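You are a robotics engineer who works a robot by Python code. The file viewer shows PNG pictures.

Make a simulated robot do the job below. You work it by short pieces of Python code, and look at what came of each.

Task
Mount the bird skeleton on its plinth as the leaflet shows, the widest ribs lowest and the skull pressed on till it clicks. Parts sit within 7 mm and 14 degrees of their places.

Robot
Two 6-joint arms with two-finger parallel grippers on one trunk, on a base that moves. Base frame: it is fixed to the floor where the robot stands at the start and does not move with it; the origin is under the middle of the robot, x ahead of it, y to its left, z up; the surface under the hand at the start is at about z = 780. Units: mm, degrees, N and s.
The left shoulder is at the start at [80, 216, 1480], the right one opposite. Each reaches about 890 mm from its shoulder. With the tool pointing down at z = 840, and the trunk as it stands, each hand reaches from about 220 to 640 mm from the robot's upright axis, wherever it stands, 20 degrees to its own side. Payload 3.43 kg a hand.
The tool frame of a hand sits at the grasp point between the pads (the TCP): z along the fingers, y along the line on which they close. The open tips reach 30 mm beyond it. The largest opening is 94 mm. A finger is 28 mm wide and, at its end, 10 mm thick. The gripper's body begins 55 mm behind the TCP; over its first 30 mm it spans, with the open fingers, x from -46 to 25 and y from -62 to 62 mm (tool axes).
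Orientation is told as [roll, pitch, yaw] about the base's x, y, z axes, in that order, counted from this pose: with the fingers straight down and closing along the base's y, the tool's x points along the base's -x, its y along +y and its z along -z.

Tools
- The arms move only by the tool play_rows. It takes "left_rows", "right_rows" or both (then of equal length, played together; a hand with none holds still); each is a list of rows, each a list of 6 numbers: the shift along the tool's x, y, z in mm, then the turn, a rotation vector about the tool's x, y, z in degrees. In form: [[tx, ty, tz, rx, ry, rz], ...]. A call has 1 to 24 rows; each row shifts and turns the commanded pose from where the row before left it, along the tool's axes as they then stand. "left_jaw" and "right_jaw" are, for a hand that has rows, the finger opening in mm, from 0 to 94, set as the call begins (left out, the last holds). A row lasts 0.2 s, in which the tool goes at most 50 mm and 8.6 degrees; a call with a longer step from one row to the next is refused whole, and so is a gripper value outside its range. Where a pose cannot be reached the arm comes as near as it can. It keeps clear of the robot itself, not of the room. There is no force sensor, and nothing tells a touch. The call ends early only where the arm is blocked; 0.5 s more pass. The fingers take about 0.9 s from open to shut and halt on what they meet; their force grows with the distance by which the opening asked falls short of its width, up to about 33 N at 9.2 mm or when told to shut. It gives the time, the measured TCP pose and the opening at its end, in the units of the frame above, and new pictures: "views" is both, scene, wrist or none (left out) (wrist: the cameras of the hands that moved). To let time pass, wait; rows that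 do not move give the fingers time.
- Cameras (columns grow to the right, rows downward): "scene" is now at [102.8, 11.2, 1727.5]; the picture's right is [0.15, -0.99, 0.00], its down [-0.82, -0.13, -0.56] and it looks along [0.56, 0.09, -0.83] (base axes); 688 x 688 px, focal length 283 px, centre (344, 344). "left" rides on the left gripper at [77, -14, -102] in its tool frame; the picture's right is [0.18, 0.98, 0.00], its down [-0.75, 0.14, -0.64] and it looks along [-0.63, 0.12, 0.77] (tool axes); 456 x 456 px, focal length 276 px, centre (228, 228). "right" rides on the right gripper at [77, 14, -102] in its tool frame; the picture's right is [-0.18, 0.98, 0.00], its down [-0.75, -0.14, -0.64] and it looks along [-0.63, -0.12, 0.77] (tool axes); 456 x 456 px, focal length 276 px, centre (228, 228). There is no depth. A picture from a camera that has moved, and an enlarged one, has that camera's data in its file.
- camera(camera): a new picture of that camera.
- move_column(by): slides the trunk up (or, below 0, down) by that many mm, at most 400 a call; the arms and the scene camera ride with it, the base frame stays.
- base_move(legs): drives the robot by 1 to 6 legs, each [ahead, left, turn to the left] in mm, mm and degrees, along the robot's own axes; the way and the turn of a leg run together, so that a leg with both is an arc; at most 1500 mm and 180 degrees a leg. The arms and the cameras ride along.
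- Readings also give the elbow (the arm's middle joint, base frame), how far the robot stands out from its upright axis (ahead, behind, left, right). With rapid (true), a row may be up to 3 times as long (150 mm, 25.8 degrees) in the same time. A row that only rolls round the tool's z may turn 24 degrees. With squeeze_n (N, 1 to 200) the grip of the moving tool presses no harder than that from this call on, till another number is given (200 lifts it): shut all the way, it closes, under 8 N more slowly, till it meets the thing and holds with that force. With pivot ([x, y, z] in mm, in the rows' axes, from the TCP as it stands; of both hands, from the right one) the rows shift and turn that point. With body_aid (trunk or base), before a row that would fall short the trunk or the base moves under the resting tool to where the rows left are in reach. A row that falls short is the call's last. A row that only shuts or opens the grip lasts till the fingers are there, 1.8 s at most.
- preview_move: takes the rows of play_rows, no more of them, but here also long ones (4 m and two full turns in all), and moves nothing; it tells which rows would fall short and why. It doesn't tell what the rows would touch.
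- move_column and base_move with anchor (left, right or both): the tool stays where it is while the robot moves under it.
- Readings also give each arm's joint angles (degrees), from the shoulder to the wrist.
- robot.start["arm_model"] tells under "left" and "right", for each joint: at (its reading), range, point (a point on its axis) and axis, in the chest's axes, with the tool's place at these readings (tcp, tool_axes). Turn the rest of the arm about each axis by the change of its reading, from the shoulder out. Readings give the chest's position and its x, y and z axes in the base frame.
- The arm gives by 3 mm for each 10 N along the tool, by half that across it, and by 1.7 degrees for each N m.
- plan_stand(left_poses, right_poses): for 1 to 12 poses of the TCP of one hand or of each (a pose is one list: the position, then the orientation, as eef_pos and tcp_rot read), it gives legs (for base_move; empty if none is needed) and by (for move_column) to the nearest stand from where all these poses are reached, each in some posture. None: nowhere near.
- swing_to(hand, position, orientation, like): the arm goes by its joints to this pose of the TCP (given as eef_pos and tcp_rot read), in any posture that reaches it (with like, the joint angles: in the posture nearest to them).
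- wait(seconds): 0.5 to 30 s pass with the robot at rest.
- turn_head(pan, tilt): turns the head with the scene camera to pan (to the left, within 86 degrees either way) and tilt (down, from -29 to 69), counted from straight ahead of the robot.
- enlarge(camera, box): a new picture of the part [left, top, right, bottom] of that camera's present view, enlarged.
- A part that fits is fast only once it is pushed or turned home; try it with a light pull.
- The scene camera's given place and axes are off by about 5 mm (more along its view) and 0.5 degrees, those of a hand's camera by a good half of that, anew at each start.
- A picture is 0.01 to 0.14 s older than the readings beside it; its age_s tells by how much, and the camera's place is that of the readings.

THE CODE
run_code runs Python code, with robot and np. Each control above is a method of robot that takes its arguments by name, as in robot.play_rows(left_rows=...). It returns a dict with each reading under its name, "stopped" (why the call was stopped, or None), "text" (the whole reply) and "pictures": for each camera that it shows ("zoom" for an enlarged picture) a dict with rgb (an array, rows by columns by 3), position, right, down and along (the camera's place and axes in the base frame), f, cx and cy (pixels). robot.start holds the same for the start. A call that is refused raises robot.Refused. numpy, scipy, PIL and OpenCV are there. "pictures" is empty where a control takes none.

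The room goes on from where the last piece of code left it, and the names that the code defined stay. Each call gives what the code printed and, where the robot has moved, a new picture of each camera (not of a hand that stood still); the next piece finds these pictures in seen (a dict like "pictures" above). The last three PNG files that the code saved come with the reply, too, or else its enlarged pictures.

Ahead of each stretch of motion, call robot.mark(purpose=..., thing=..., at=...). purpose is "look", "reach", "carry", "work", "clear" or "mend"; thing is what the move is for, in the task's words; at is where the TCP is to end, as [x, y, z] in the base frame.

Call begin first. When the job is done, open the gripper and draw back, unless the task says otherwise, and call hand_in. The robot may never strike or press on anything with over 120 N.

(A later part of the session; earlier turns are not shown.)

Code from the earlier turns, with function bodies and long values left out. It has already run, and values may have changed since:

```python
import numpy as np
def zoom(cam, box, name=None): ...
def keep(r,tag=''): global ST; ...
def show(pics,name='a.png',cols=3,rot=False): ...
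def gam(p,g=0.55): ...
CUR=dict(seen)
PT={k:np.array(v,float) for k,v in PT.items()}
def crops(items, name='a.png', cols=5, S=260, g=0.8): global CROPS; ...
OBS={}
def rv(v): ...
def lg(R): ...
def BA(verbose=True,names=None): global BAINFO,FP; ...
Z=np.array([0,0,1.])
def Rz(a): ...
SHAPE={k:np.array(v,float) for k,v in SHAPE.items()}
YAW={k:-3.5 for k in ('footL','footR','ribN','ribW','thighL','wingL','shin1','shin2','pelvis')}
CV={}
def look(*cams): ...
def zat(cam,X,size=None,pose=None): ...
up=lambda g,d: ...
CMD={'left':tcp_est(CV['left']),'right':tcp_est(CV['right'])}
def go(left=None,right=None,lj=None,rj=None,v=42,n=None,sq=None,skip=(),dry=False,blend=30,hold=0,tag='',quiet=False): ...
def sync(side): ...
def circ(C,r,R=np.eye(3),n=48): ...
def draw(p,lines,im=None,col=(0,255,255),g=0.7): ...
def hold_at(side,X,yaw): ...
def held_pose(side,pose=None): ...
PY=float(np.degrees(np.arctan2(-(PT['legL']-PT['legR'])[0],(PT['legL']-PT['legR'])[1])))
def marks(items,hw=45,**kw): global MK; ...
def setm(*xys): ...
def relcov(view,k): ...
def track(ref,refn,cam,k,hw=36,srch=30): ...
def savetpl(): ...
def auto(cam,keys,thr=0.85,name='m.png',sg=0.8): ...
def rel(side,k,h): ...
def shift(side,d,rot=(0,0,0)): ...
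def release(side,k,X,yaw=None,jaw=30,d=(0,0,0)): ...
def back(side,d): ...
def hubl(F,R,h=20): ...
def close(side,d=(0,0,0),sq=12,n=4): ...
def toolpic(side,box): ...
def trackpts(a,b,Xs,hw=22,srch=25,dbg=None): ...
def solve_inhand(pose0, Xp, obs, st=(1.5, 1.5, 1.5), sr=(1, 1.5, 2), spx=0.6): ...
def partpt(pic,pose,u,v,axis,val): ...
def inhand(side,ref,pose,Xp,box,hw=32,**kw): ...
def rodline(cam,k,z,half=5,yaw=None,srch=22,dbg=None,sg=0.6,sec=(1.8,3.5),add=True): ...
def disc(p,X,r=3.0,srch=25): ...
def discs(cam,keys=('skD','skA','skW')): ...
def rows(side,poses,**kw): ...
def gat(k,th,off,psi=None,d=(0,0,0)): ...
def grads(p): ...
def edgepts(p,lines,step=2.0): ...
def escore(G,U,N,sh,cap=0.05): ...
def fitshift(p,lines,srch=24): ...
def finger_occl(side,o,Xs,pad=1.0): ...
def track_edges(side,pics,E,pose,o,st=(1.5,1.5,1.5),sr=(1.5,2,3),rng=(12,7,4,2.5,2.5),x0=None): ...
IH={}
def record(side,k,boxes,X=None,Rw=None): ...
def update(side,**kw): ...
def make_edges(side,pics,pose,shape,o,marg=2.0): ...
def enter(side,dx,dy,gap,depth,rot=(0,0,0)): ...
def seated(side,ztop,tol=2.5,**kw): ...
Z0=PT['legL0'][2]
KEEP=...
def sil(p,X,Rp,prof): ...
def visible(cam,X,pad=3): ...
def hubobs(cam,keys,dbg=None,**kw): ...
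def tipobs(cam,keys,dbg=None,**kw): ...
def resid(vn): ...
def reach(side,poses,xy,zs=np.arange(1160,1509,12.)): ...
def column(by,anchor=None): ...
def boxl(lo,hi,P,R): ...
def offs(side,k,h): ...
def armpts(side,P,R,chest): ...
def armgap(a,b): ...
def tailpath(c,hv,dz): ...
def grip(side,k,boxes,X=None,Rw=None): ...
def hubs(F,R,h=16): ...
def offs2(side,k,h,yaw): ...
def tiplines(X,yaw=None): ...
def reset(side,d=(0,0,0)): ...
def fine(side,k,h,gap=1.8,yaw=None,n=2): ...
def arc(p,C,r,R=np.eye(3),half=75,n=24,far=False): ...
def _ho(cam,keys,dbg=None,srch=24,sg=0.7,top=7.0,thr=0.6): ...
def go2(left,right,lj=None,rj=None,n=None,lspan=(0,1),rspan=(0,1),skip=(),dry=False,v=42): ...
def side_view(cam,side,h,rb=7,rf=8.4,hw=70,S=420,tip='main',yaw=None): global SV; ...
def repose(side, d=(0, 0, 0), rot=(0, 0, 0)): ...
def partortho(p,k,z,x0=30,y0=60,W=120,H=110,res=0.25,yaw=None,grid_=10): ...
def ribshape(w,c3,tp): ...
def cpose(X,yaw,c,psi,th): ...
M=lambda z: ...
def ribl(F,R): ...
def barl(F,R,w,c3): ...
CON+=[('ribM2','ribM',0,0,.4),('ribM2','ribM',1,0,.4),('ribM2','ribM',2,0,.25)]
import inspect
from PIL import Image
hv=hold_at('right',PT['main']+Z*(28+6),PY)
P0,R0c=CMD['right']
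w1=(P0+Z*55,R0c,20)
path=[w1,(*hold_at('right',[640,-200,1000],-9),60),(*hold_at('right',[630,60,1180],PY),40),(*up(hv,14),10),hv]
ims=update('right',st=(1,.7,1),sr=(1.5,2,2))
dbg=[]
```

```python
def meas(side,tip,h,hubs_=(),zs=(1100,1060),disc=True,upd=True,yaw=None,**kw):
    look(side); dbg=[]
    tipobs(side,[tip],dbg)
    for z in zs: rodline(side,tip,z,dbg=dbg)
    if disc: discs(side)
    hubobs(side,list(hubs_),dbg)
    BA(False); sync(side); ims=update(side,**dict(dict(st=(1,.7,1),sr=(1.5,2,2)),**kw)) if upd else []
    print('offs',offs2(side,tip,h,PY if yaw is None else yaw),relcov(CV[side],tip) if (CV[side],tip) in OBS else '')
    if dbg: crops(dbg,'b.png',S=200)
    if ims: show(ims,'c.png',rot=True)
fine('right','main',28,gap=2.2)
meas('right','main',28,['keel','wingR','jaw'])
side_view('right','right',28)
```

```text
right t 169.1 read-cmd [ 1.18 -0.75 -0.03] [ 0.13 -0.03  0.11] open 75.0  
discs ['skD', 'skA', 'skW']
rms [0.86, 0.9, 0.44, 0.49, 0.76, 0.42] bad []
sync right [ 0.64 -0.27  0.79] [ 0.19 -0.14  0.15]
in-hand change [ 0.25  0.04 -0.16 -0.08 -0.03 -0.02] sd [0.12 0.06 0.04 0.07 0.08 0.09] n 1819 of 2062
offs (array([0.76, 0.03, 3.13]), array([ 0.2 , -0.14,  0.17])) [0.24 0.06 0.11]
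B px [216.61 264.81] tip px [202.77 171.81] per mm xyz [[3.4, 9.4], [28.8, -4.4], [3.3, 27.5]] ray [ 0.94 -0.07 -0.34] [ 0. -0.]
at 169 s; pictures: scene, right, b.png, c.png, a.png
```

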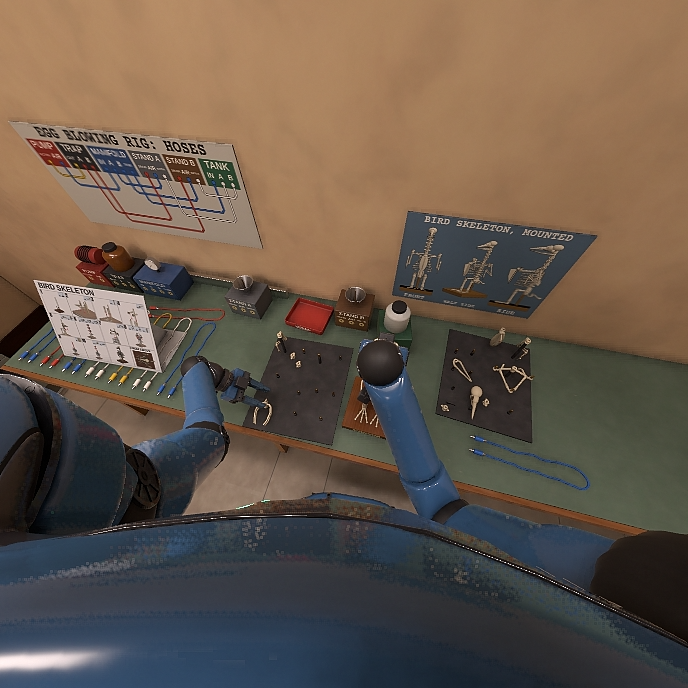

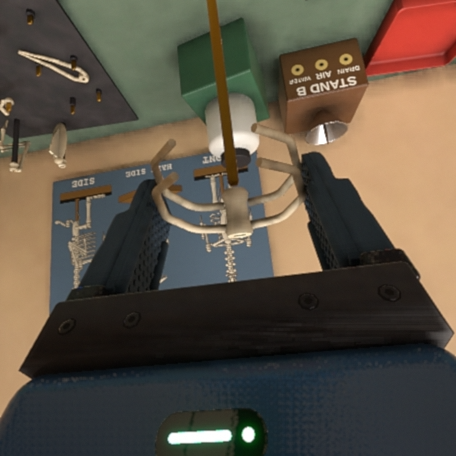

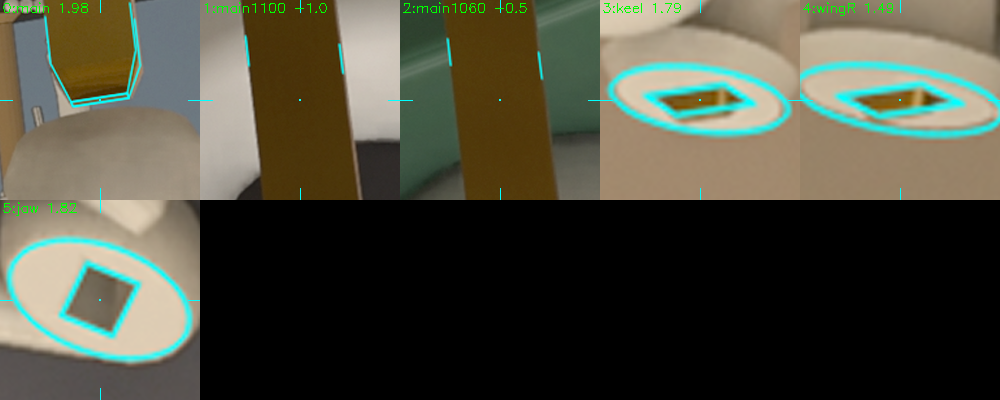

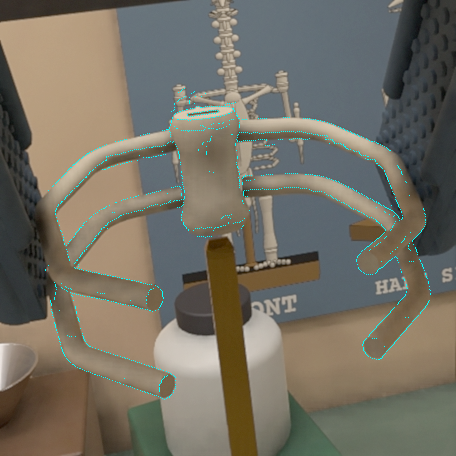

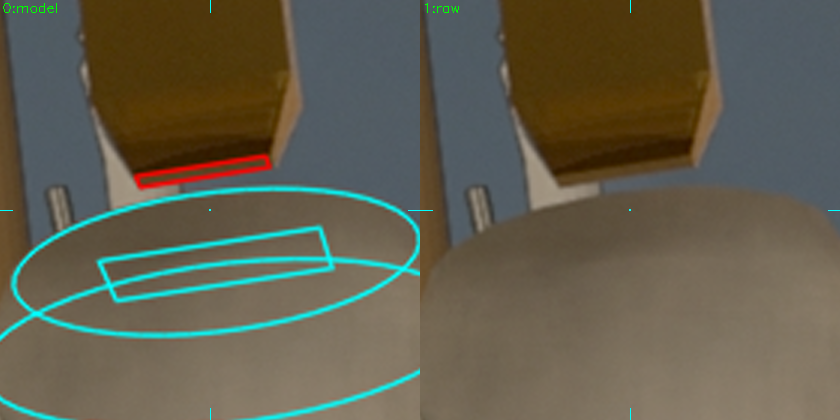

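```python
enter('right',-0.6,0,3.1,8)
look('right'); dbg=[]
for z in (1100,1060): rodline('right','main',z,dbg=dbg)
discs('right'); hubobs('right',['keel','wingR','jaw'],dbg); BA(False); sync('right'); ims=update('right',st=(1,.7,1),sr=(1.5,2,2))
print(offs2('right','main',28,PY)); show(ims,'a.png',rot=True)
```

```text
right t 170.5 read-cmd [ 0.44 -0.26 -1.22] [-0.36  0.24 -0.09] open 75.0  
discs ['skD', 'skA', 'skW']
rms [0.86, 0.9, 0.43, 0.49, 0.75, 0.42] bad []
sync right [ 0.84  0.14 -0.94] [-0.37  0.16 -0.03]
in-hand change [ 0.29  0.03 -0.18 -0.07 -0.06 -0.03] sd [0.12 0.06 0.04 0.07 0.08 0.09] n 1818 of 2062
(array([ 1.  ,  0.1 , -8.97]), array([-0.17, -0.05,  0.13]))
at 171 s; pictures: scene, right, a.png
```

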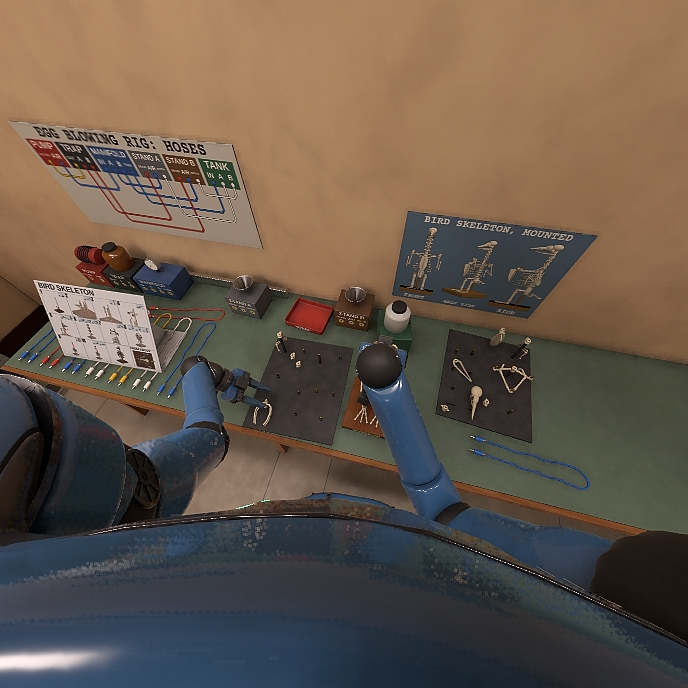

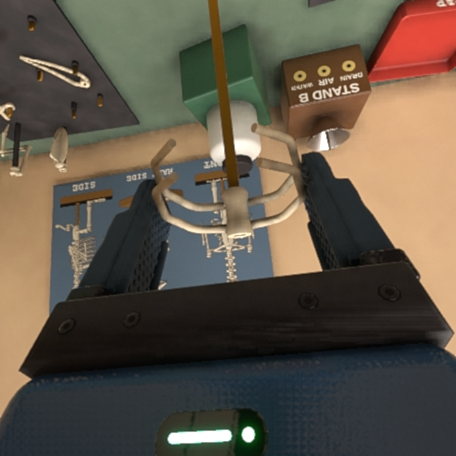

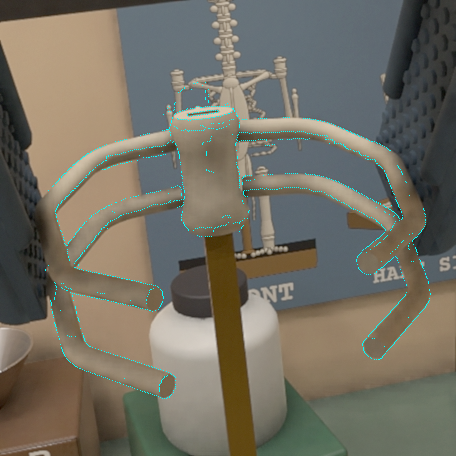

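```python
seat=hold_at('right',M(Z0+181.3)+Rz(PY)@[0.3,0,0],PY)
path=[(*shift('right',[-0.7,0,-25]),10),seat]
go(right=path,skip=('main',),dry=True,v=25)
for k in ['ribW','ribM','ribN']:
    print(k,SHAPE[k] if len(str(SHAPE[k]))<1500 else type(SHAPE[k]))
```

```text
right joint margin 12.7  {'tipA': (4.7, 'ribW', 0.98), 'tipB': (5.2, 'ribW', 0.98), 'held': (-10.1, 'ribW', 0.98)}
rows 9 {'right': (163, array([14.7,  0.2, 18.7,  0. ,  0. ,  0. ]))} every row is in reach
ribW <class 'numpy.ndarray'>
ribM <class 'numpy.ndarray'>
ribN <class 'numpy.ndarray'>
at 171 s; pictures: scene
```

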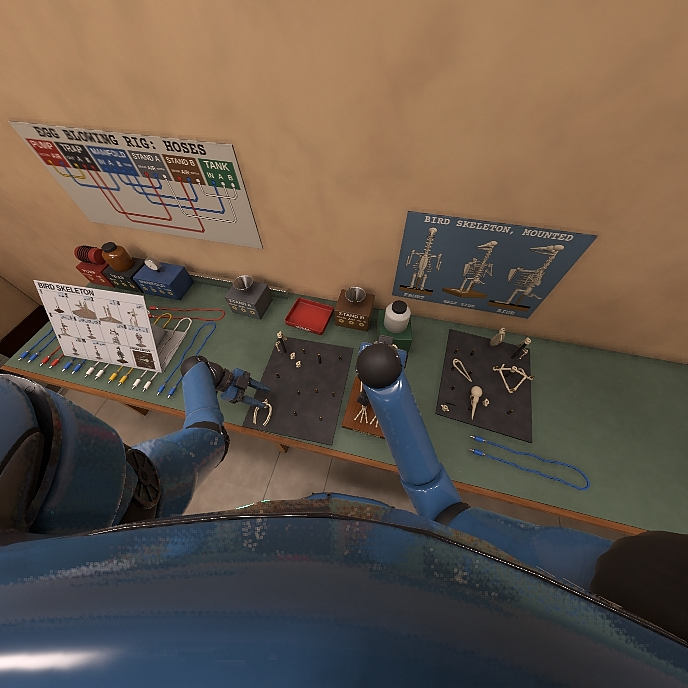

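```python
go(right=path,skip=('main',),v=25)
look('right','scene'); dbg=[]
discs('right'); rodline('right','main',1015,dbg=dbg)
BA(False); sync('right'); ims=update('right',st=(1.5,1,1.5))
X,Rp=held_pose('right'); print('top above seat',X[2]-(Z0+181),X[:2]-PT['main'][:2],lg(Rp@Rz(PY).T))
z=zoom('right',[180,130,300,250]); show(ims+[gam(z,.7)],'a.png',rot=True)
```

```text
right joint margin 12.7  {'tipA': (4.7, 'ribW', 0.98), 'tipB': (5.2, 'ribW', 0.98), 'held': (-10.1, 'ribW', 0.98)}
right t 172.6 read-cmd [0.48 1.12 1.62] [ 0.08  0.13 -0.34] open 75.0 chest z 1488.5
discs ['skD', 'skA']
rms [0.86, 0.9, 0.43, 0.49, 0.73, 0.42] bad []
sync right [0.9  0.88 1.29] [ 0.08 -0.06 -0.34]
in-hand change [ 0.31  0.02 -0.19 -0.08 -0.08  0.01] sd [0.11 0.06 0.04 0.07 0.08 0.08] n 1800 of 2062
top above seat 1.600318091460963 [1.21 0.64] [ 0.07 -0.08 -0.31]
at 173 s; pictures: scene, right, a.png
```

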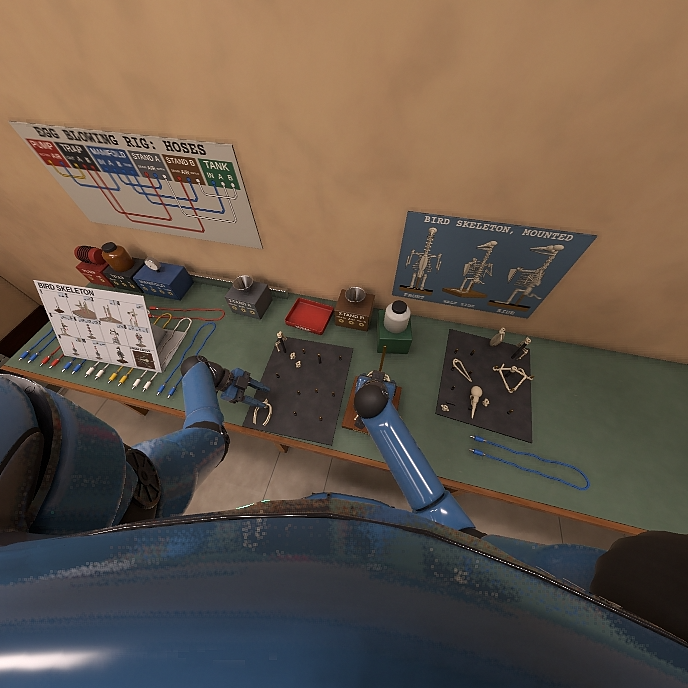

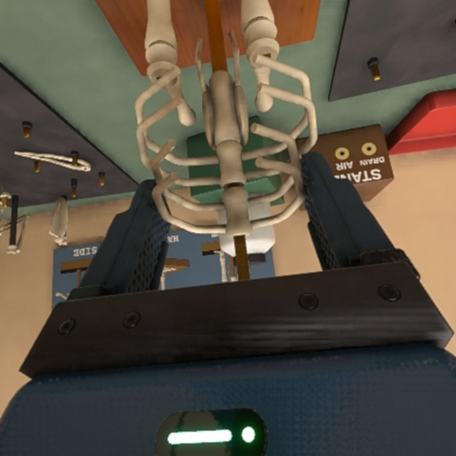

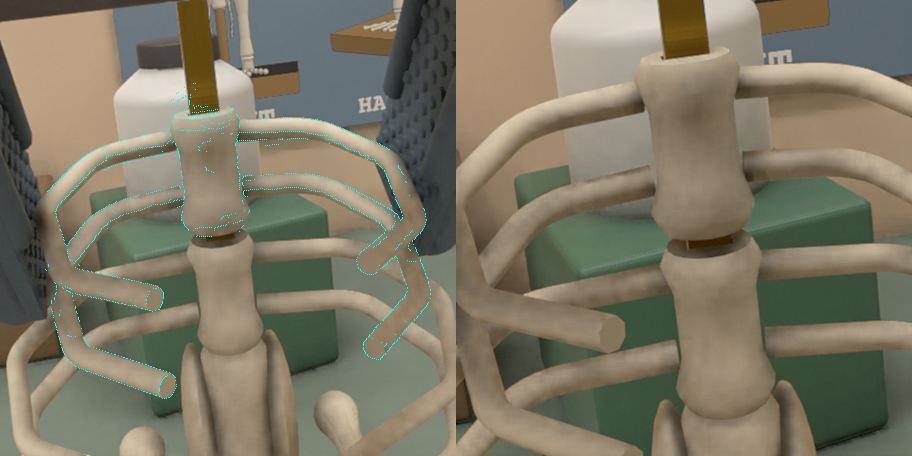

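```python
rows('right',[shift('right',[-0.5,-0.4,-2.0]),shift('right',[-0.5,-0.4,-3.2])])
look('right'); discs('right'); BA(False); sync('right'); ims=update('right',st=(1.5,1,1.5))
X,Rp=held_pose('right'); print('top above seat',X[2]-(Z0+181),X[:2]-PT['main'][:2],lg(Rp@Rz(PY).T))
z=zoom('right',[180,130,300,250]); show(ims+[gam(z,.7)],'a.png',rot=True)
```

```text
right t 173.2 read-cmd [0.83 0.17 1.14] [ 0.11 -0.13 -0.08] open 75.0  
discs ['skD', 'skA']
rms [0.86, 0.9, 0.43, 0.49, 0.73, 0.42] bad []
sync right [0.07 0.15 0.84] [ 0.03 -0.04  0.01]
in-hand change [ 0.24  0.   -0.16 -0.06 -0.04 -0.01] sd [0.11 0.06 0.04 0.07 0.08 0.09] n 1794 of 2062
top above seat -0.7014269845036551 [0.66 0.45] [ 0.12 -0.08 -0.31]
at 173 s; pictures: scene, a.png
```

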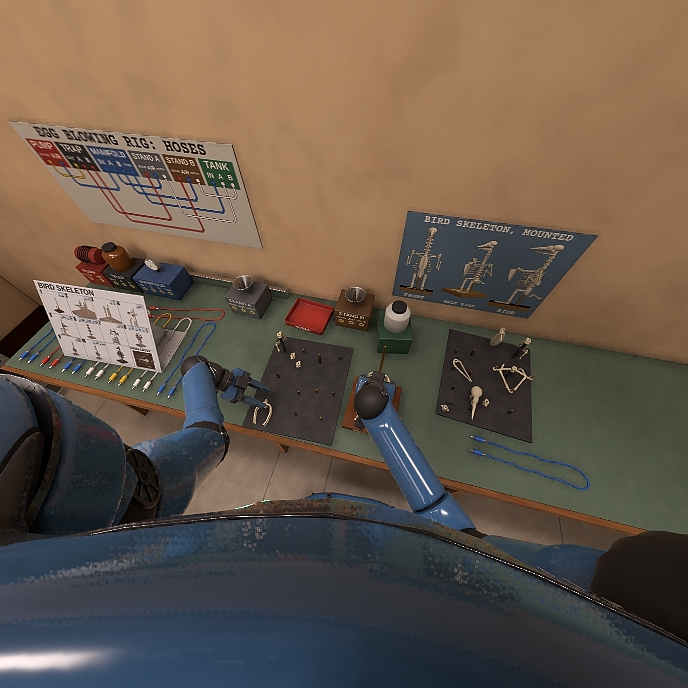

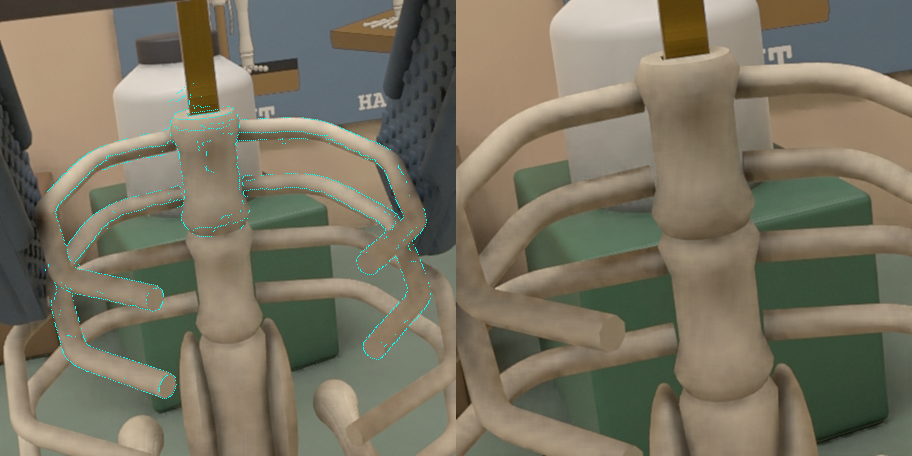

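```python
release('right','ribM',M(Z0+180.3),jaw=87)
look('scene','right','left')
c=PT['girdle']+Rz(YAW['girdle'])@[-30,0,-15]
a=zat('scene',c); 
print(SHAPE['girdle'].shape); print(np.round(SHAPE['girdle'],0)[::max(1,len(SHAPE['girdle'])//40)].tolist())
show([gam(a,.8),partortho(a,'girdle',-10,x0=30,y0=75,W=150,H=130,res=0.3)],'a.png')
print(KEEP.keys())
```

```text
released 174.2 87.5
(96, 4)
[[0.0, 0.0, -4.0, 8.0], [0.0, 0.0, -14.0, 8.0], [-1.0, 13.0, -14.0, 4.0], [-4.0, 24.0, -15.0, 4.0], [-7.0, 34.0, -16.0, 4.0], [-10.0, 45.0, -17.0, 4.0], [-14.0, 42.0, -18.0, 4.0], [-23.0, 37.0, -19.0, 4.0], [-32.0, 32.0, -20.0, 4.0], [-40.0, 26.0, -21.0, 4.0], [-49.0, 21.0, -22.0, 4.0], [-58.0, 16.0, -23.0, 4.0], [-66.0, 10.0, -24.0, 4.0], [-75.0, 5.0, -25.0, 4.0], [-5.0, 43.0, -17.0, 3.0], [5.0, 39.0, -18.0, 3.0], [15.0, 35.0, -18.0, 3.0], [16.0, 34.0, -23.0, 3.0], [18.0, 32.0, -33.0, 3.0], [19.0, 31.0, -43.0, 3.0], [21.0, 29.0, -53.0, 3.0], [-15.0, 60.0, 0.0, 5.0], [-15.0, 60.0, -10.0, 5.0], [-15.0, 60.0, -20.0, 5.0], [-1.0, -13.0, -14.0, 4.0], [-4.0, -24.0, -15.0, 4.0], [-7.0, -34.0, -16.0, 4.0], [-10.0, -45.0, -17.0, 4.0], [-14.0, -42.0, -18.0, 4.0], [-23.0, -37.0, -19.0, 4.0], [-32.0, -32.0, -20.0, 4.0], [-40.0, -26.0, -21.0, 4.0], [-49.0, -21.0, -22.0, 4.0], [-58.0, -16.0, -23.0, 4.0], [-66.0, -10.0, -24.0, 4.0], [-75.0, -5.0, -25.0, 4.0], [-5.0, -43.0, -17.0, 3.0], [5.0, -39.0, -18.0, 3.0], [15.0, -35.0, -18.0, 3.0], [16.0, -34.0, -23.0, 3.0], [18.0, -32.0, -33.0, 3.0], [19.0, -31.0, -43.0, 3.0], [21.0, -29.0, -53.0, 3.0], [-15.0, -60.0, 0.0, 5.0], [-15.0, -60.0, -10.0, 5.0], [-15.0, -60.0, -20.0, 5.0], [-81.0, 0.0, -13.0, 5.0], [-81.0, 0.0, -23.0, 5.0]]
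dict_keys(['vA_l', 'vB_l', 'pelvis_l', 'pelvis_side', 'wingL_side', 'jaw_r', 'tail_r'])
at 174 s; pictures: scene, right, a.png
```

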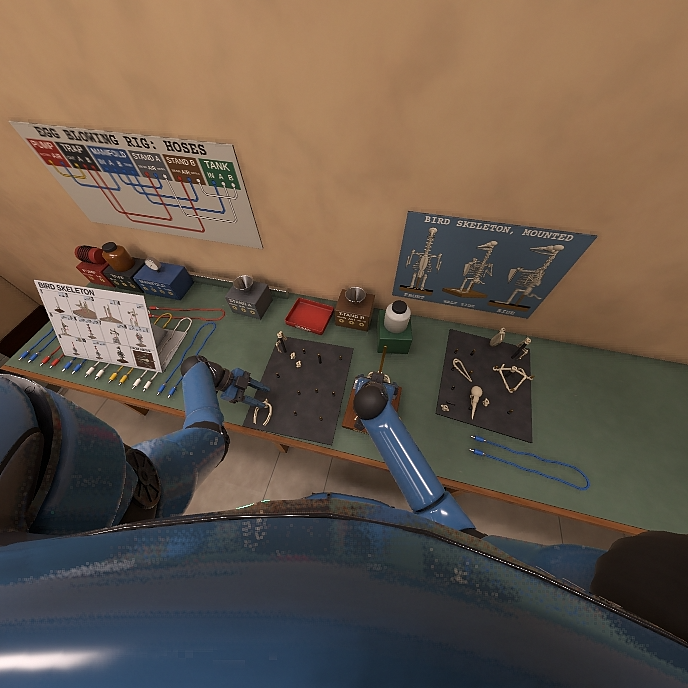

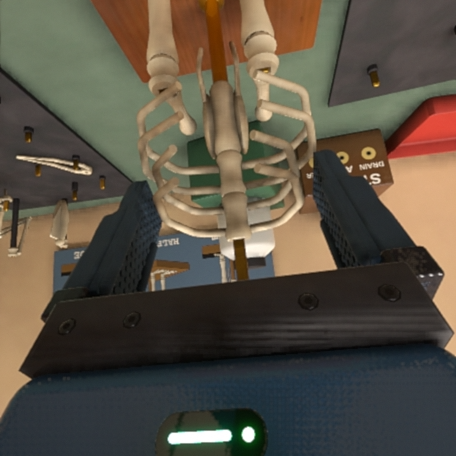

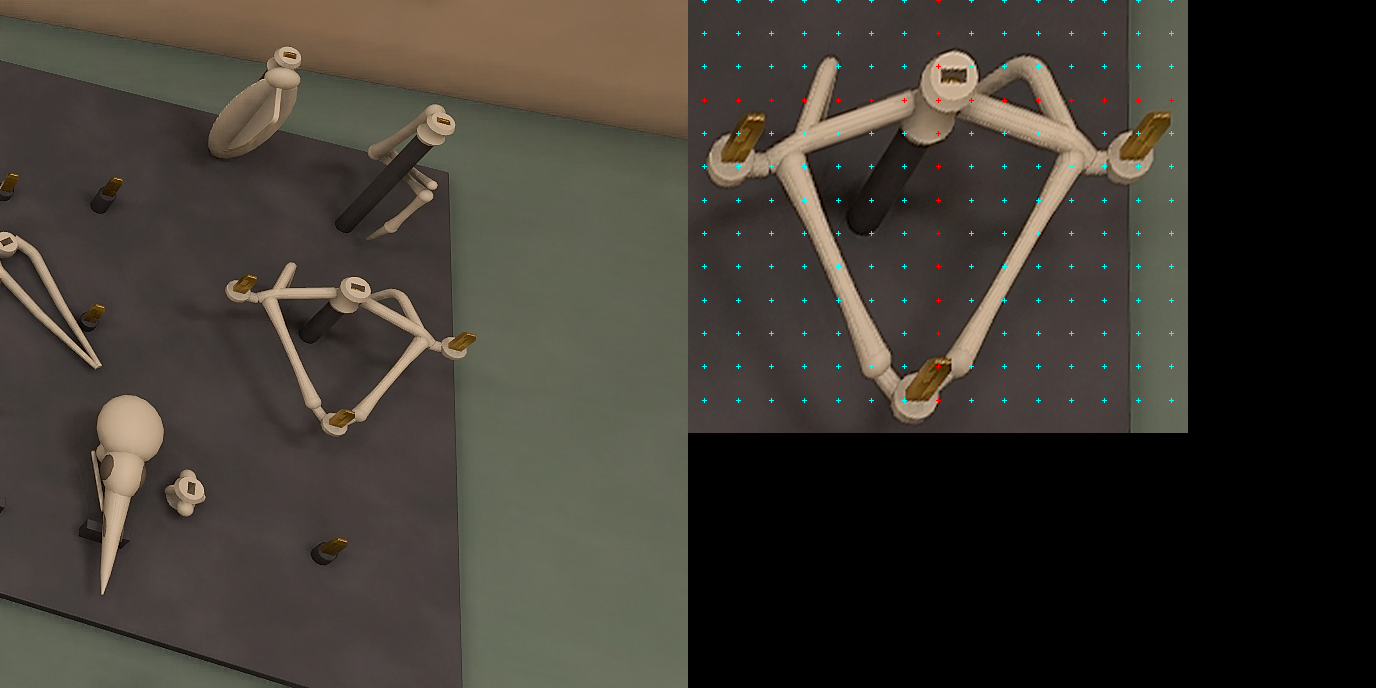

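```python
dbg=[]
hubobs('left',['ribN','vA','vB'],dbg); tipobs('left',['main'],dbg); hubobs('scene',['ribN','girdle','keel','wingR','wingL'],dbg)
discs('right')
BA(False); sync('left'); sync('right')
crops(dbg,'b.png',S=200)
gN=cpose(PT['ribN'],YAW['ribN'],(6.1,0,-25.5),-85,45); print(gN[0],CMD['left'][0],PT['ribN'])
xy=ST['chest position'][:2]
for psi,th,c in [(0,45,(1,0,-9)),(0,40,(1,0,-9)),(0,50,(1,0,-9)),(90,45,(0,0,-24)),(90,35,(0,0,-24)),(80,45,(0,0,-24))]:
    g=cpose(PT['girdle'],YAW['girdle'],c,psi,th); h=cpose(PT['main']+Z*40,PY,c,psi,th); s=cpose(M(Z0+230),PY,c,psi,th)
    print(psi,th,'pick',reach('right',[g],xy),'place',reach('right',[h,s],xy))
Image.fromarray(CUR['left']['rgb'][::-1,::-1]).save('a.png')
```

```text
discs ['skD']
rms [0.94, 0.9, 0.91, 0.46, 0.74, 0.42] bad [(('s78', 'ribN'), [-18.1, -7.7]), (('s78', 'girdle'), [3.7, -1.6]), (('s78', 'wingL'), [8.5, 10.5])]
sync left [0.7  0.22 0.63] [-0.03 -0.01  0.04]
sync right [-2.45  0.69 -1.1 ] [-0.01  0.39  0.03]
[551.61 528.55 829.14] [553.39 529.47 874.46] [545.88 517.44 824.1 ]
0 45 pick 1160-1472(42) place 1412-1508(14)
0 40 pick 1160-1472(39) place 1448-1508(14)
0 50 pick 1160-1472(42) place 1376-1508(12)
90 45 pick NO(-99) place 1472-1508(7)
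90 35 pick NO(-99) place NO(1)
80 45 pick NO(-99) place 1436-1508(13)
at 174 s; pictures: b.png, a.png
```

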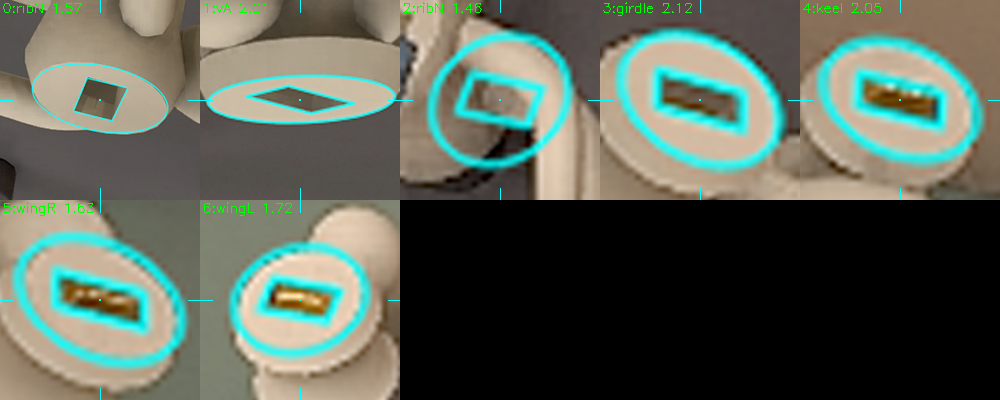

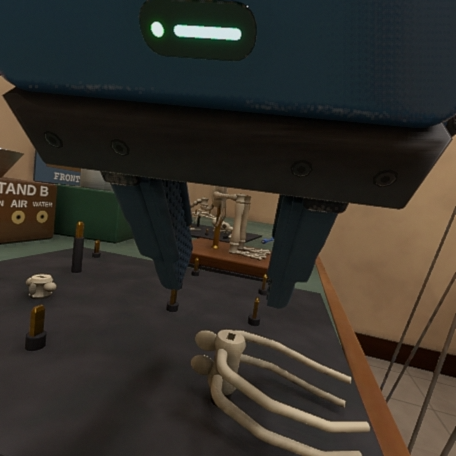

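```python
OBS.pop((CV['scene'],'ribN')); BA(False); sync('left'); sync('right')
gN=cpose(PT['ribN'],YAW['ribN'],(6.1,0,-25.5),-85,45)
gG=cpose(PT['girdle'],YAW['girdle'],(1,0,-9),0,45)
RW=[(*back('right',65),25),((gG[0]+[-60,150,170]),gG[1],60),up(gG,85)]
go2([gN],RW,lspan=(0.3,1),dry=True)
```

```text
rms [0.85, 0.9, 0.43, 0.48, 0.74, 0.42] bad []
sync left [ 0.1   0.02 -0.12] [-0.   -0.02 -0.01]
sync right [-0.    0.01 -0.  ] [0. 0. 0.]
left joint margin 7.4  {'tipB': (1.3, 'ribN', 0.91), 'fingB': (2.9, 'ribN', 0.91)}
right joint margin 8.6  {'tipA': (2.8, 'ribW', 0.0), 'tipB': (3.2, 'ribW', 0.0), 'fingA': (7.9, 'ribM', 0.0), 'fingB': (6.2, 'ribM', 0.0)}
rows 19 arm gap 233 at 2 every row is in reach
at 174 s; pictures: scene
```

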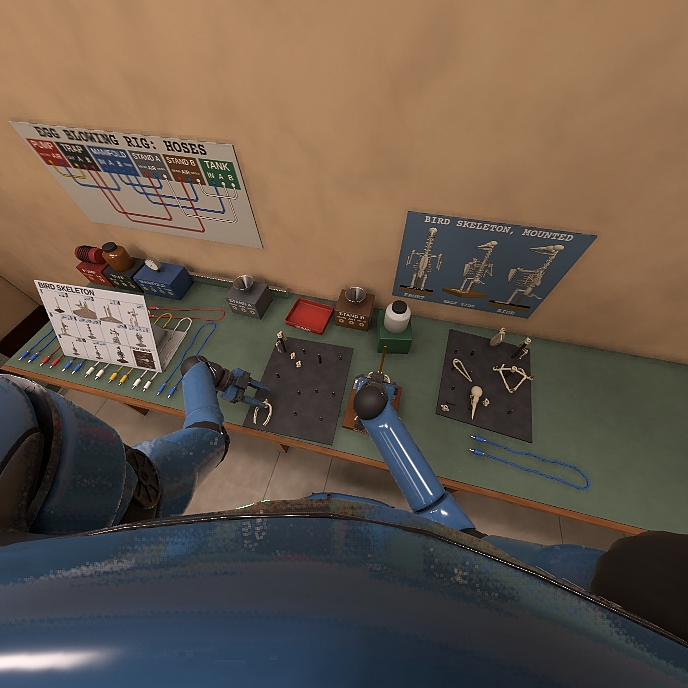

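```python
robot.mark(purpose='reach',thing='narrowest ribs',at=gN[0].round(1).tolist())
go2([gN],RW,lj=39,lspan=(0.25,0.9))
look('left','right','scene'); dbg=[]
hubobs('left',['ribN','vA','vB'],dbg); hubobs('right',['girdle','keel','wingR','vD','jaw'],dbg); hubobs('scene',['ribN'],dbg)
BA(False); sync('left'); sync('right')
crops(dbg,'b.png',S=200)
P,R=CMD['left']; print('top in left tool',R.T@(PT['ribN']-P),'want',gN[1].T@(PT['ribN']-gN[0]),PT['ribN'])
show([gam(zoom('left',[130,90,330,290]),.8),gam(CUR['right'],.8)],'a.png',rot=True)
```

```text
left joint margin 7.4  {'tipA': (6.8, 'ribN', 0.91), 'tipB': (0.9, 'ribN', 0.91), 'fingB': (2.6, 'ribN', 0.91)}
right joint margin 8.6  {'tipA': (2.8, 'ribW', 0.0), 'tipB': (3.2, 'ribW', 0.0), 'fingA': (7.9, 'ribM', 0.0), 'fingB': (6.2, 'ribM', 0.0)}
rows 19 arm gap 233 at 2 every row is in reach
left t 178.5 read-cmd [0.87 0.43 0.79] [-0.1  -0.14 -0.26] open 39.4
right t 178.5 read-cmd [ 3.05 -0.14  0.89] [0.09 0.09 0.37] open 87.5
rms [0.85, 0.9, 0.45, 0.49, 0.72, 0.43] bad []
sync left [0.84 0.43 0.36] [-0.12 -0.17 -0.27]
sync right [ 3.18 -1.33  0.74] [ 0.04 -0.01  0.37]
top in left tool [-4.16 -6.88 11.88] want [-4.11 -6.06 11.33] [546.01 517.86 824.11]
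at 178 s; pictures: scene, right, left, b.png, a.png
```

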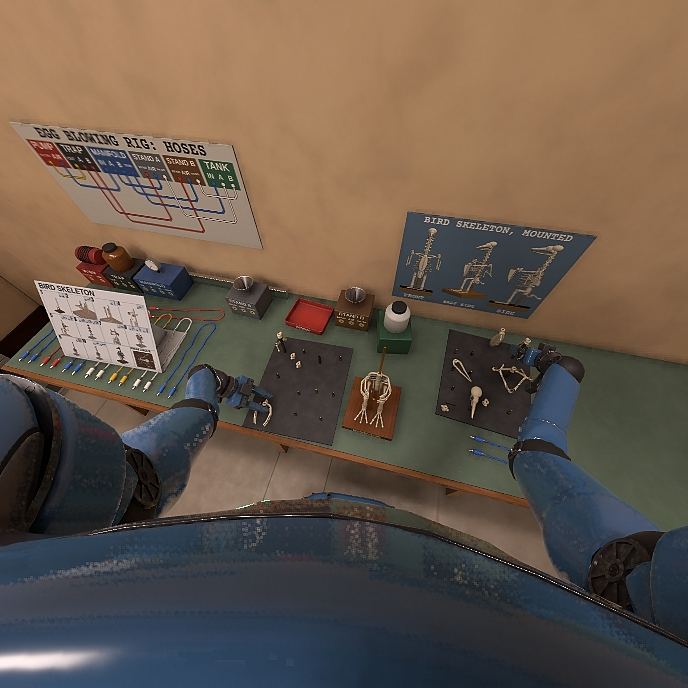

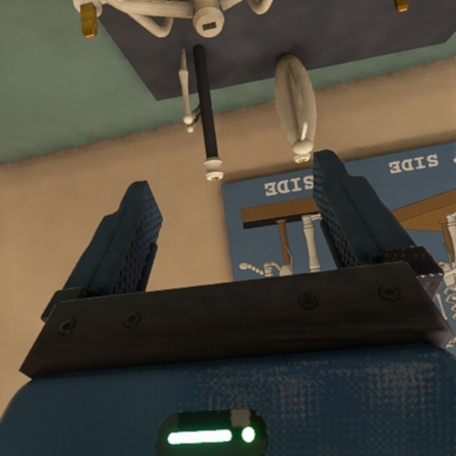

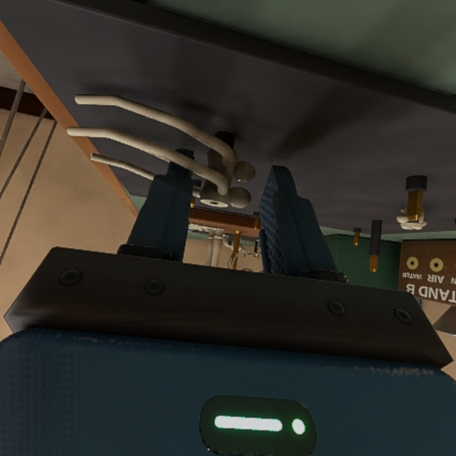

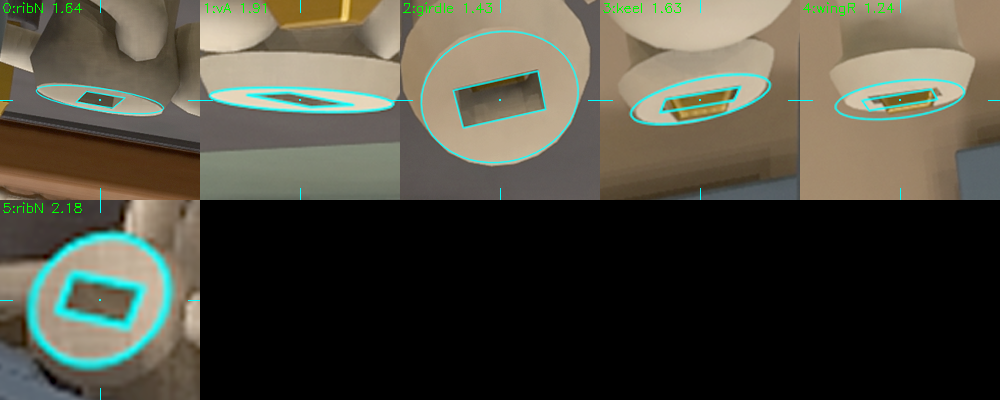

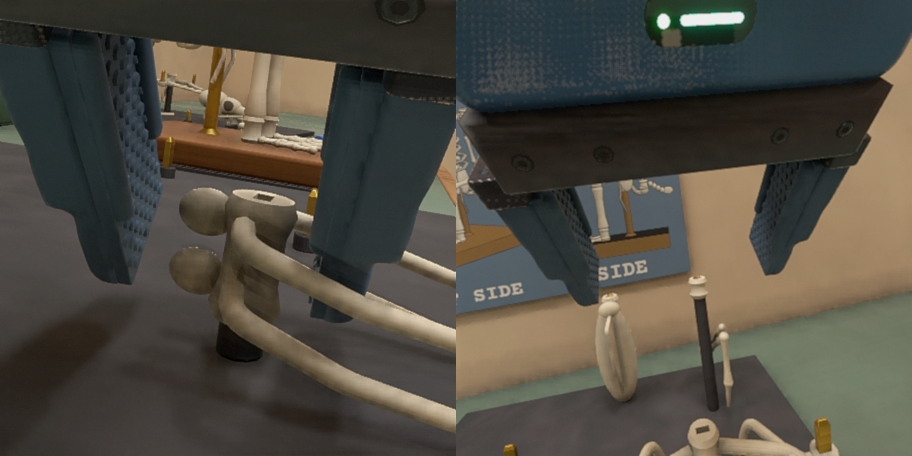

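```python
close('left',d=(-0.7,-0.2,0),sq=15)
PT['ribN2']=PT['ribN']+[1.0,0,0]; YAW['ribN2']=YAW['ribN']; CON.append(('ribN2','ribN',2,0,0.3)); CON.append(('ribN2','ribN',1,0,0.5))
look('left','scene'); dbg=[]
hubobs('left',['ribN2','vA','vB'],dbg); hubobs('scene',['ribN2','girdle','keel','wingL'],dbg); discs('left')
BA(False); sync('left')
P,R=CMD['left']; print('top in left tool',R.T@(PT['ribN2']-P),PT['ribN2']-PT['ribN'],IH['left']['pose'][0], lg(IH['left']['pose'][1].T@R.T@Rz(YAW['ribN'])))
crops(dbg,'b.png',S=200)
show([gam(zoom('left',[130,90,330,290]),.8),gam(zoom('left',[190,135,266,211]),.8)],'a.png',rot=True)
```

```text
closed 180.6 25.8
discs ['skA', 'skW']
rms [0.85, 0.89, 0.44, 0.5, 0.72, 0.42] bad []
sync left [-0.53  0.25 -0.54] [-0.02  0.    0.07]
top in left tool [-4.76 -4.35 11.79] [ 1.29 -0.25 -0.03] [-5.68 -5.53 11.73] [-1.75  0.55 -2.07]
at 181 s; pictures: scene, left, b.png, a.png
```

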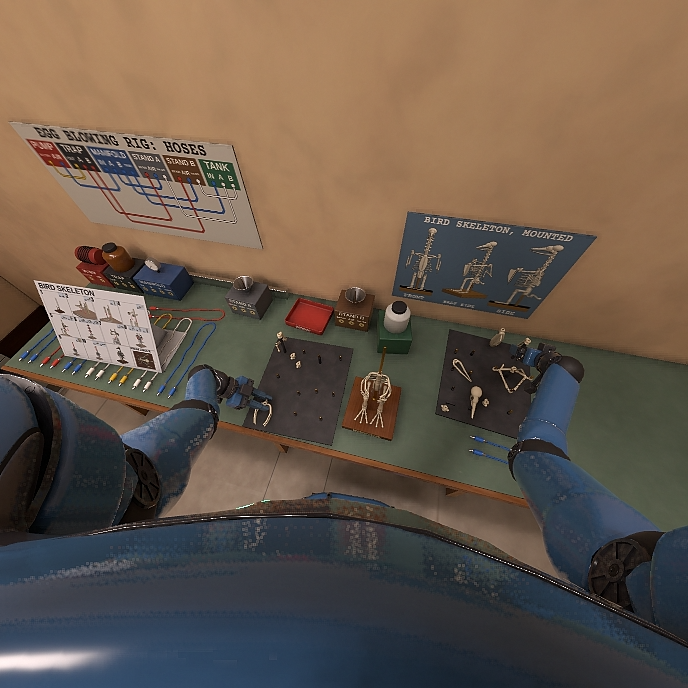

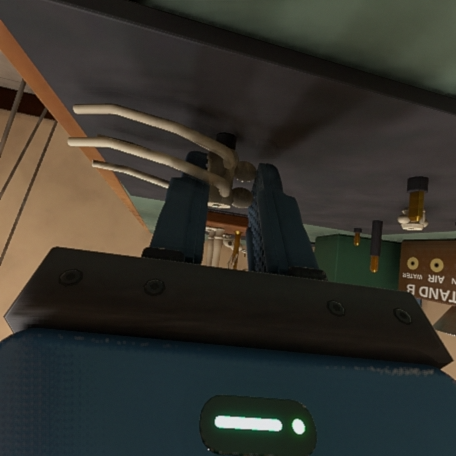

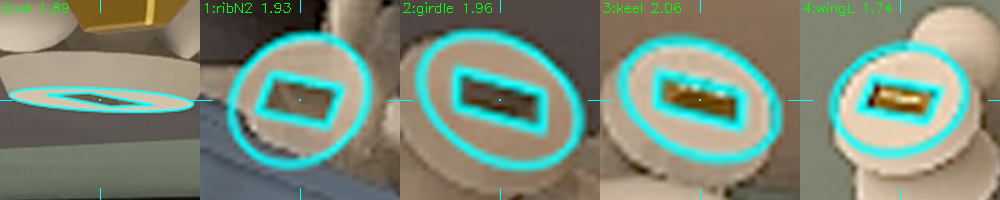

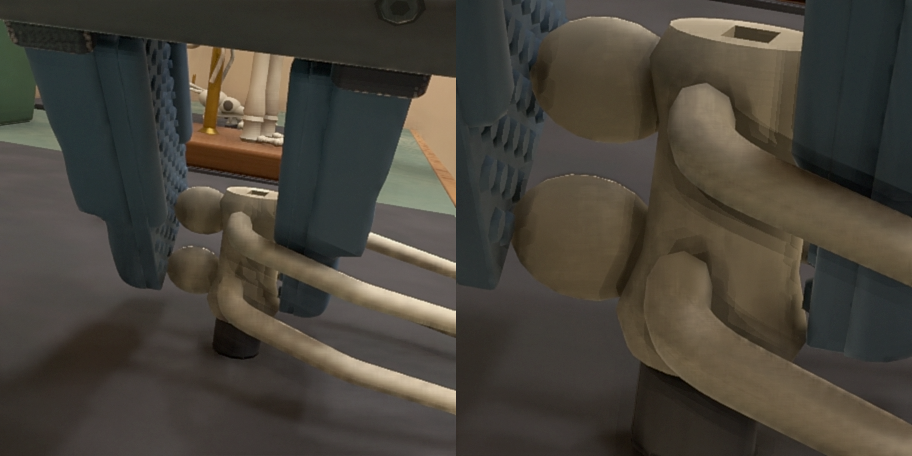

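```python
dbg=[]; _ho('left',['ribN2'],dbg,srch=30); BA(False); sync('left')
P,R=CMD['left']; print('top in left tool',R.T@(PT['ribN2']-P),PT['ribN2']-PT['ribN'],resid(CV['left']),resid(CV['scene']))
p=zat('left',PT['ribN2']-Z*13)
ims=[]
for pitch in (-0.4,):
    Rw=Rz(YAW['ribN'])@rv([0,pitch,0]); ims.append(draw(p,hubl(PT['ribN2'],Rw,27)+[circ(PT['ribN2']-Rw[:,2]*27,7,Rw)],g=.6))
# previous (ribW) hold, in the same box
q=IH['left']['pics'][0]; ims.append(gam(q,.6)); ims.append(gam(zoom('left',IH['left']['boxes'][0]),.6))
print(IH['left']['k'],IH['left']['boxes'])
show(ims,'a.png',rot=True); crops(dbg,'b.png',S=400)
```

```text
rms [0.85, 0.89, 0.44, 0.5, 0.72, 0.43] bad []
sync left [ 0.16 -0.12 -0.06] [-0.   -0.01 -0.  ]
top in left tool [-4.93 -5.44 11.63] [ 0.36 -0.42  0.13] {'vA': [-0.1, 0.3], 'skA': [-0.1, -0.2], 'skW': [-0.2, -0.0], 'ribN2': [0.1, -0.0]} {'ribN2': [-0.4, 0.5], 'girdle': [-0.1, 0.1], 'keel': [0.1, -0.2], 'wingL': [0.4, -0.5]}
ribW [[190, 135, 266, 211], [60, 80, 190, 210]]
at 181 s; pictures: a.png, b.png
```

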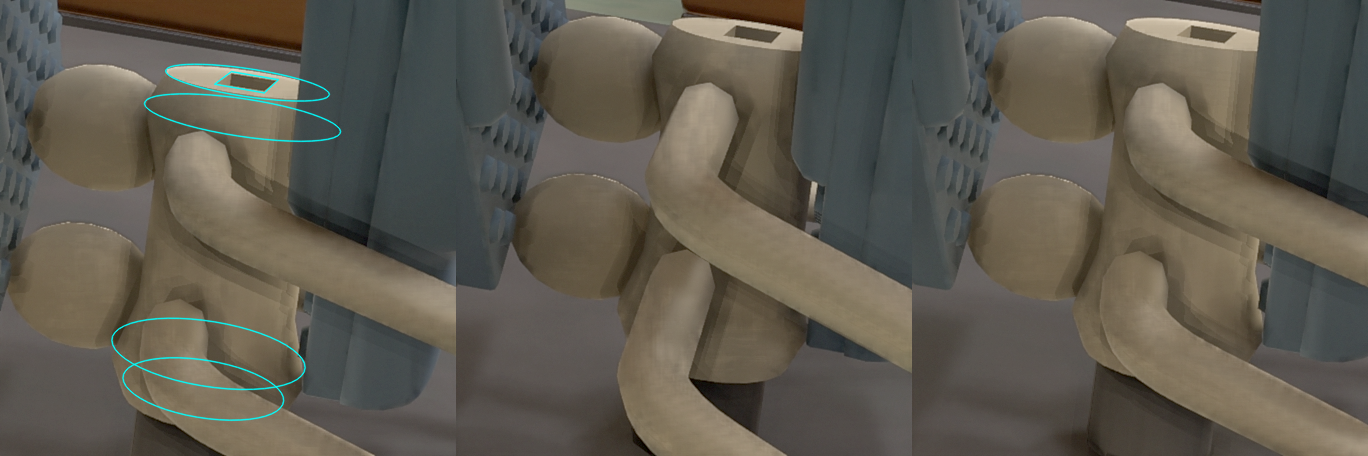

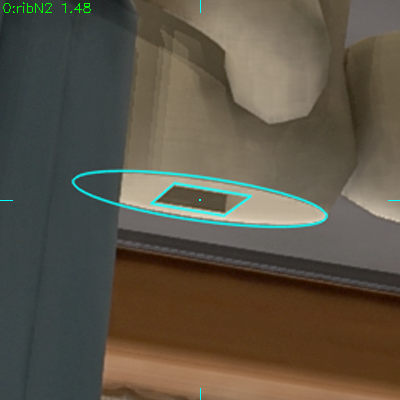

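```python
grip('left','ribN',[[190,135,266,211],[60,80,190,210]],X=PT['ribN2'],Rw=Rz(YAW['ribN'])@rv([0,-0.4,0]))
hv=hold_at('left',PT['main']+Z*(28+6),PY); P0,R0c=CMD['left']
path=[(P0+Z*55,R0c,20),(*hold_at('left',[610,370,1060],0),60),(*hold_at('left',[630,225,1178],-3),30),(*up(hv,13),10),hv]
go(left=path,skip=('post_ribN',),dry=True)
Image.fromarray(np.zeros((8,8,3),np.uint8)).save('a.png')
```

```text
in hand [-4.93 -5.44 11.63] 
left joint margin 1.4 (array([   1.,   17.,    0.,  109.,   51., -114.,  -62.]), 0.75) {'held': (-0.7, 'main', 0.99)}
rows 18 {'left': (564, array([40.9,  9.7, 21.5,  1.2,  0. ,  1.2]))} every row is in reach
at 181 s; pictures: scene, a.png
```

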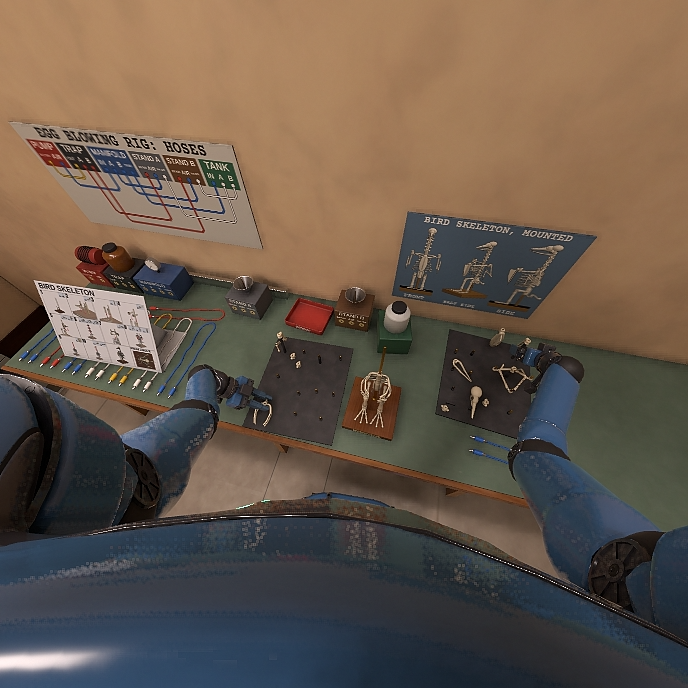

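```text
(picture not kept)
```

```python
path=[(P0+Z*55,R0c,20),(*hold_at('left',[640,330,1085],3),60),(*hold_at('left',[632,222,1175],0),30),(*up(hv,13),10),hv]
robot.mark(purpose='carry',thing='narrowest ribs',at=hold_at('left',M(Z0+208),PY)[0].round(1).tolist())
go(left=path,skip=('post_ribN',))
look('left','scene'); dbg=[]
tipobs('left',['main'],dbg); rodline('left','main',1100,dbg=dbg); rodline('left','main',1070,dbg=dbg); rodline('scene','main',1050,dbg=dbg)
hubobs('left',['vC','jaw','keel','girdle','vD'],dbg); hubobs('scene',['girdle','keel','wingL','vA'],dbg)
BA(False); sync('left'); ims=update('left',st=(.7,.7,.7),sr=(1.5,2,2))
print(offs2('left','main',28,PY),relcov(CV['left'],'main'))
X,Rp=held_pose('left'); p=zat('scene',X); ims.append(draw(p,hubl(X,Rp,28))[144:544,144:544][::-1,::-1])
crops(dbg,'b.png',S=200); show(ims,'c.png',rot=True)
side_view('left','left',28)
```

```text
left joint margin 3.7 (array([  -2.,   17.,    0.,  110.,   49., -111.,  -58.]), 0.77) {'held': (-0.7, 'main', 0.99)}
left t 184.7 read-cmd [ 0.56 -2.33 -0.8 ] [0.21 0.12 0.07] open 25.8 chest z 1490.5
no fit scene vA 0.6
rms [0.84, 0.89, 0.44, 0.5, 0.72, 0.42] bad []
sync left [ 0.12 -2.   -0.54] [0.16 0.11 0.06]
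in-hand change [ 0.   -0.33 -0.09  0.27 -0.1  -0.56] sd [0.04 0.14 0.04 0.08 0.07 0.22] n 3809 of 4576
(array([ 0.32, -2.1 ,  5.38]), array([ 0.42,  0.03, -0.5 ])) [0.04 0.33 0.15]
B px [200.31 276.35] tip px [230.78  68.84] per mm xyz [[33.5, 7.3], [7.0, -11.6], [-4.9, 33.2]] ray [ 0.14 -0.93 -0.35] [-0. -0.]
at 185 s; pictures: scene, left, b.png, c.png, a.png
```

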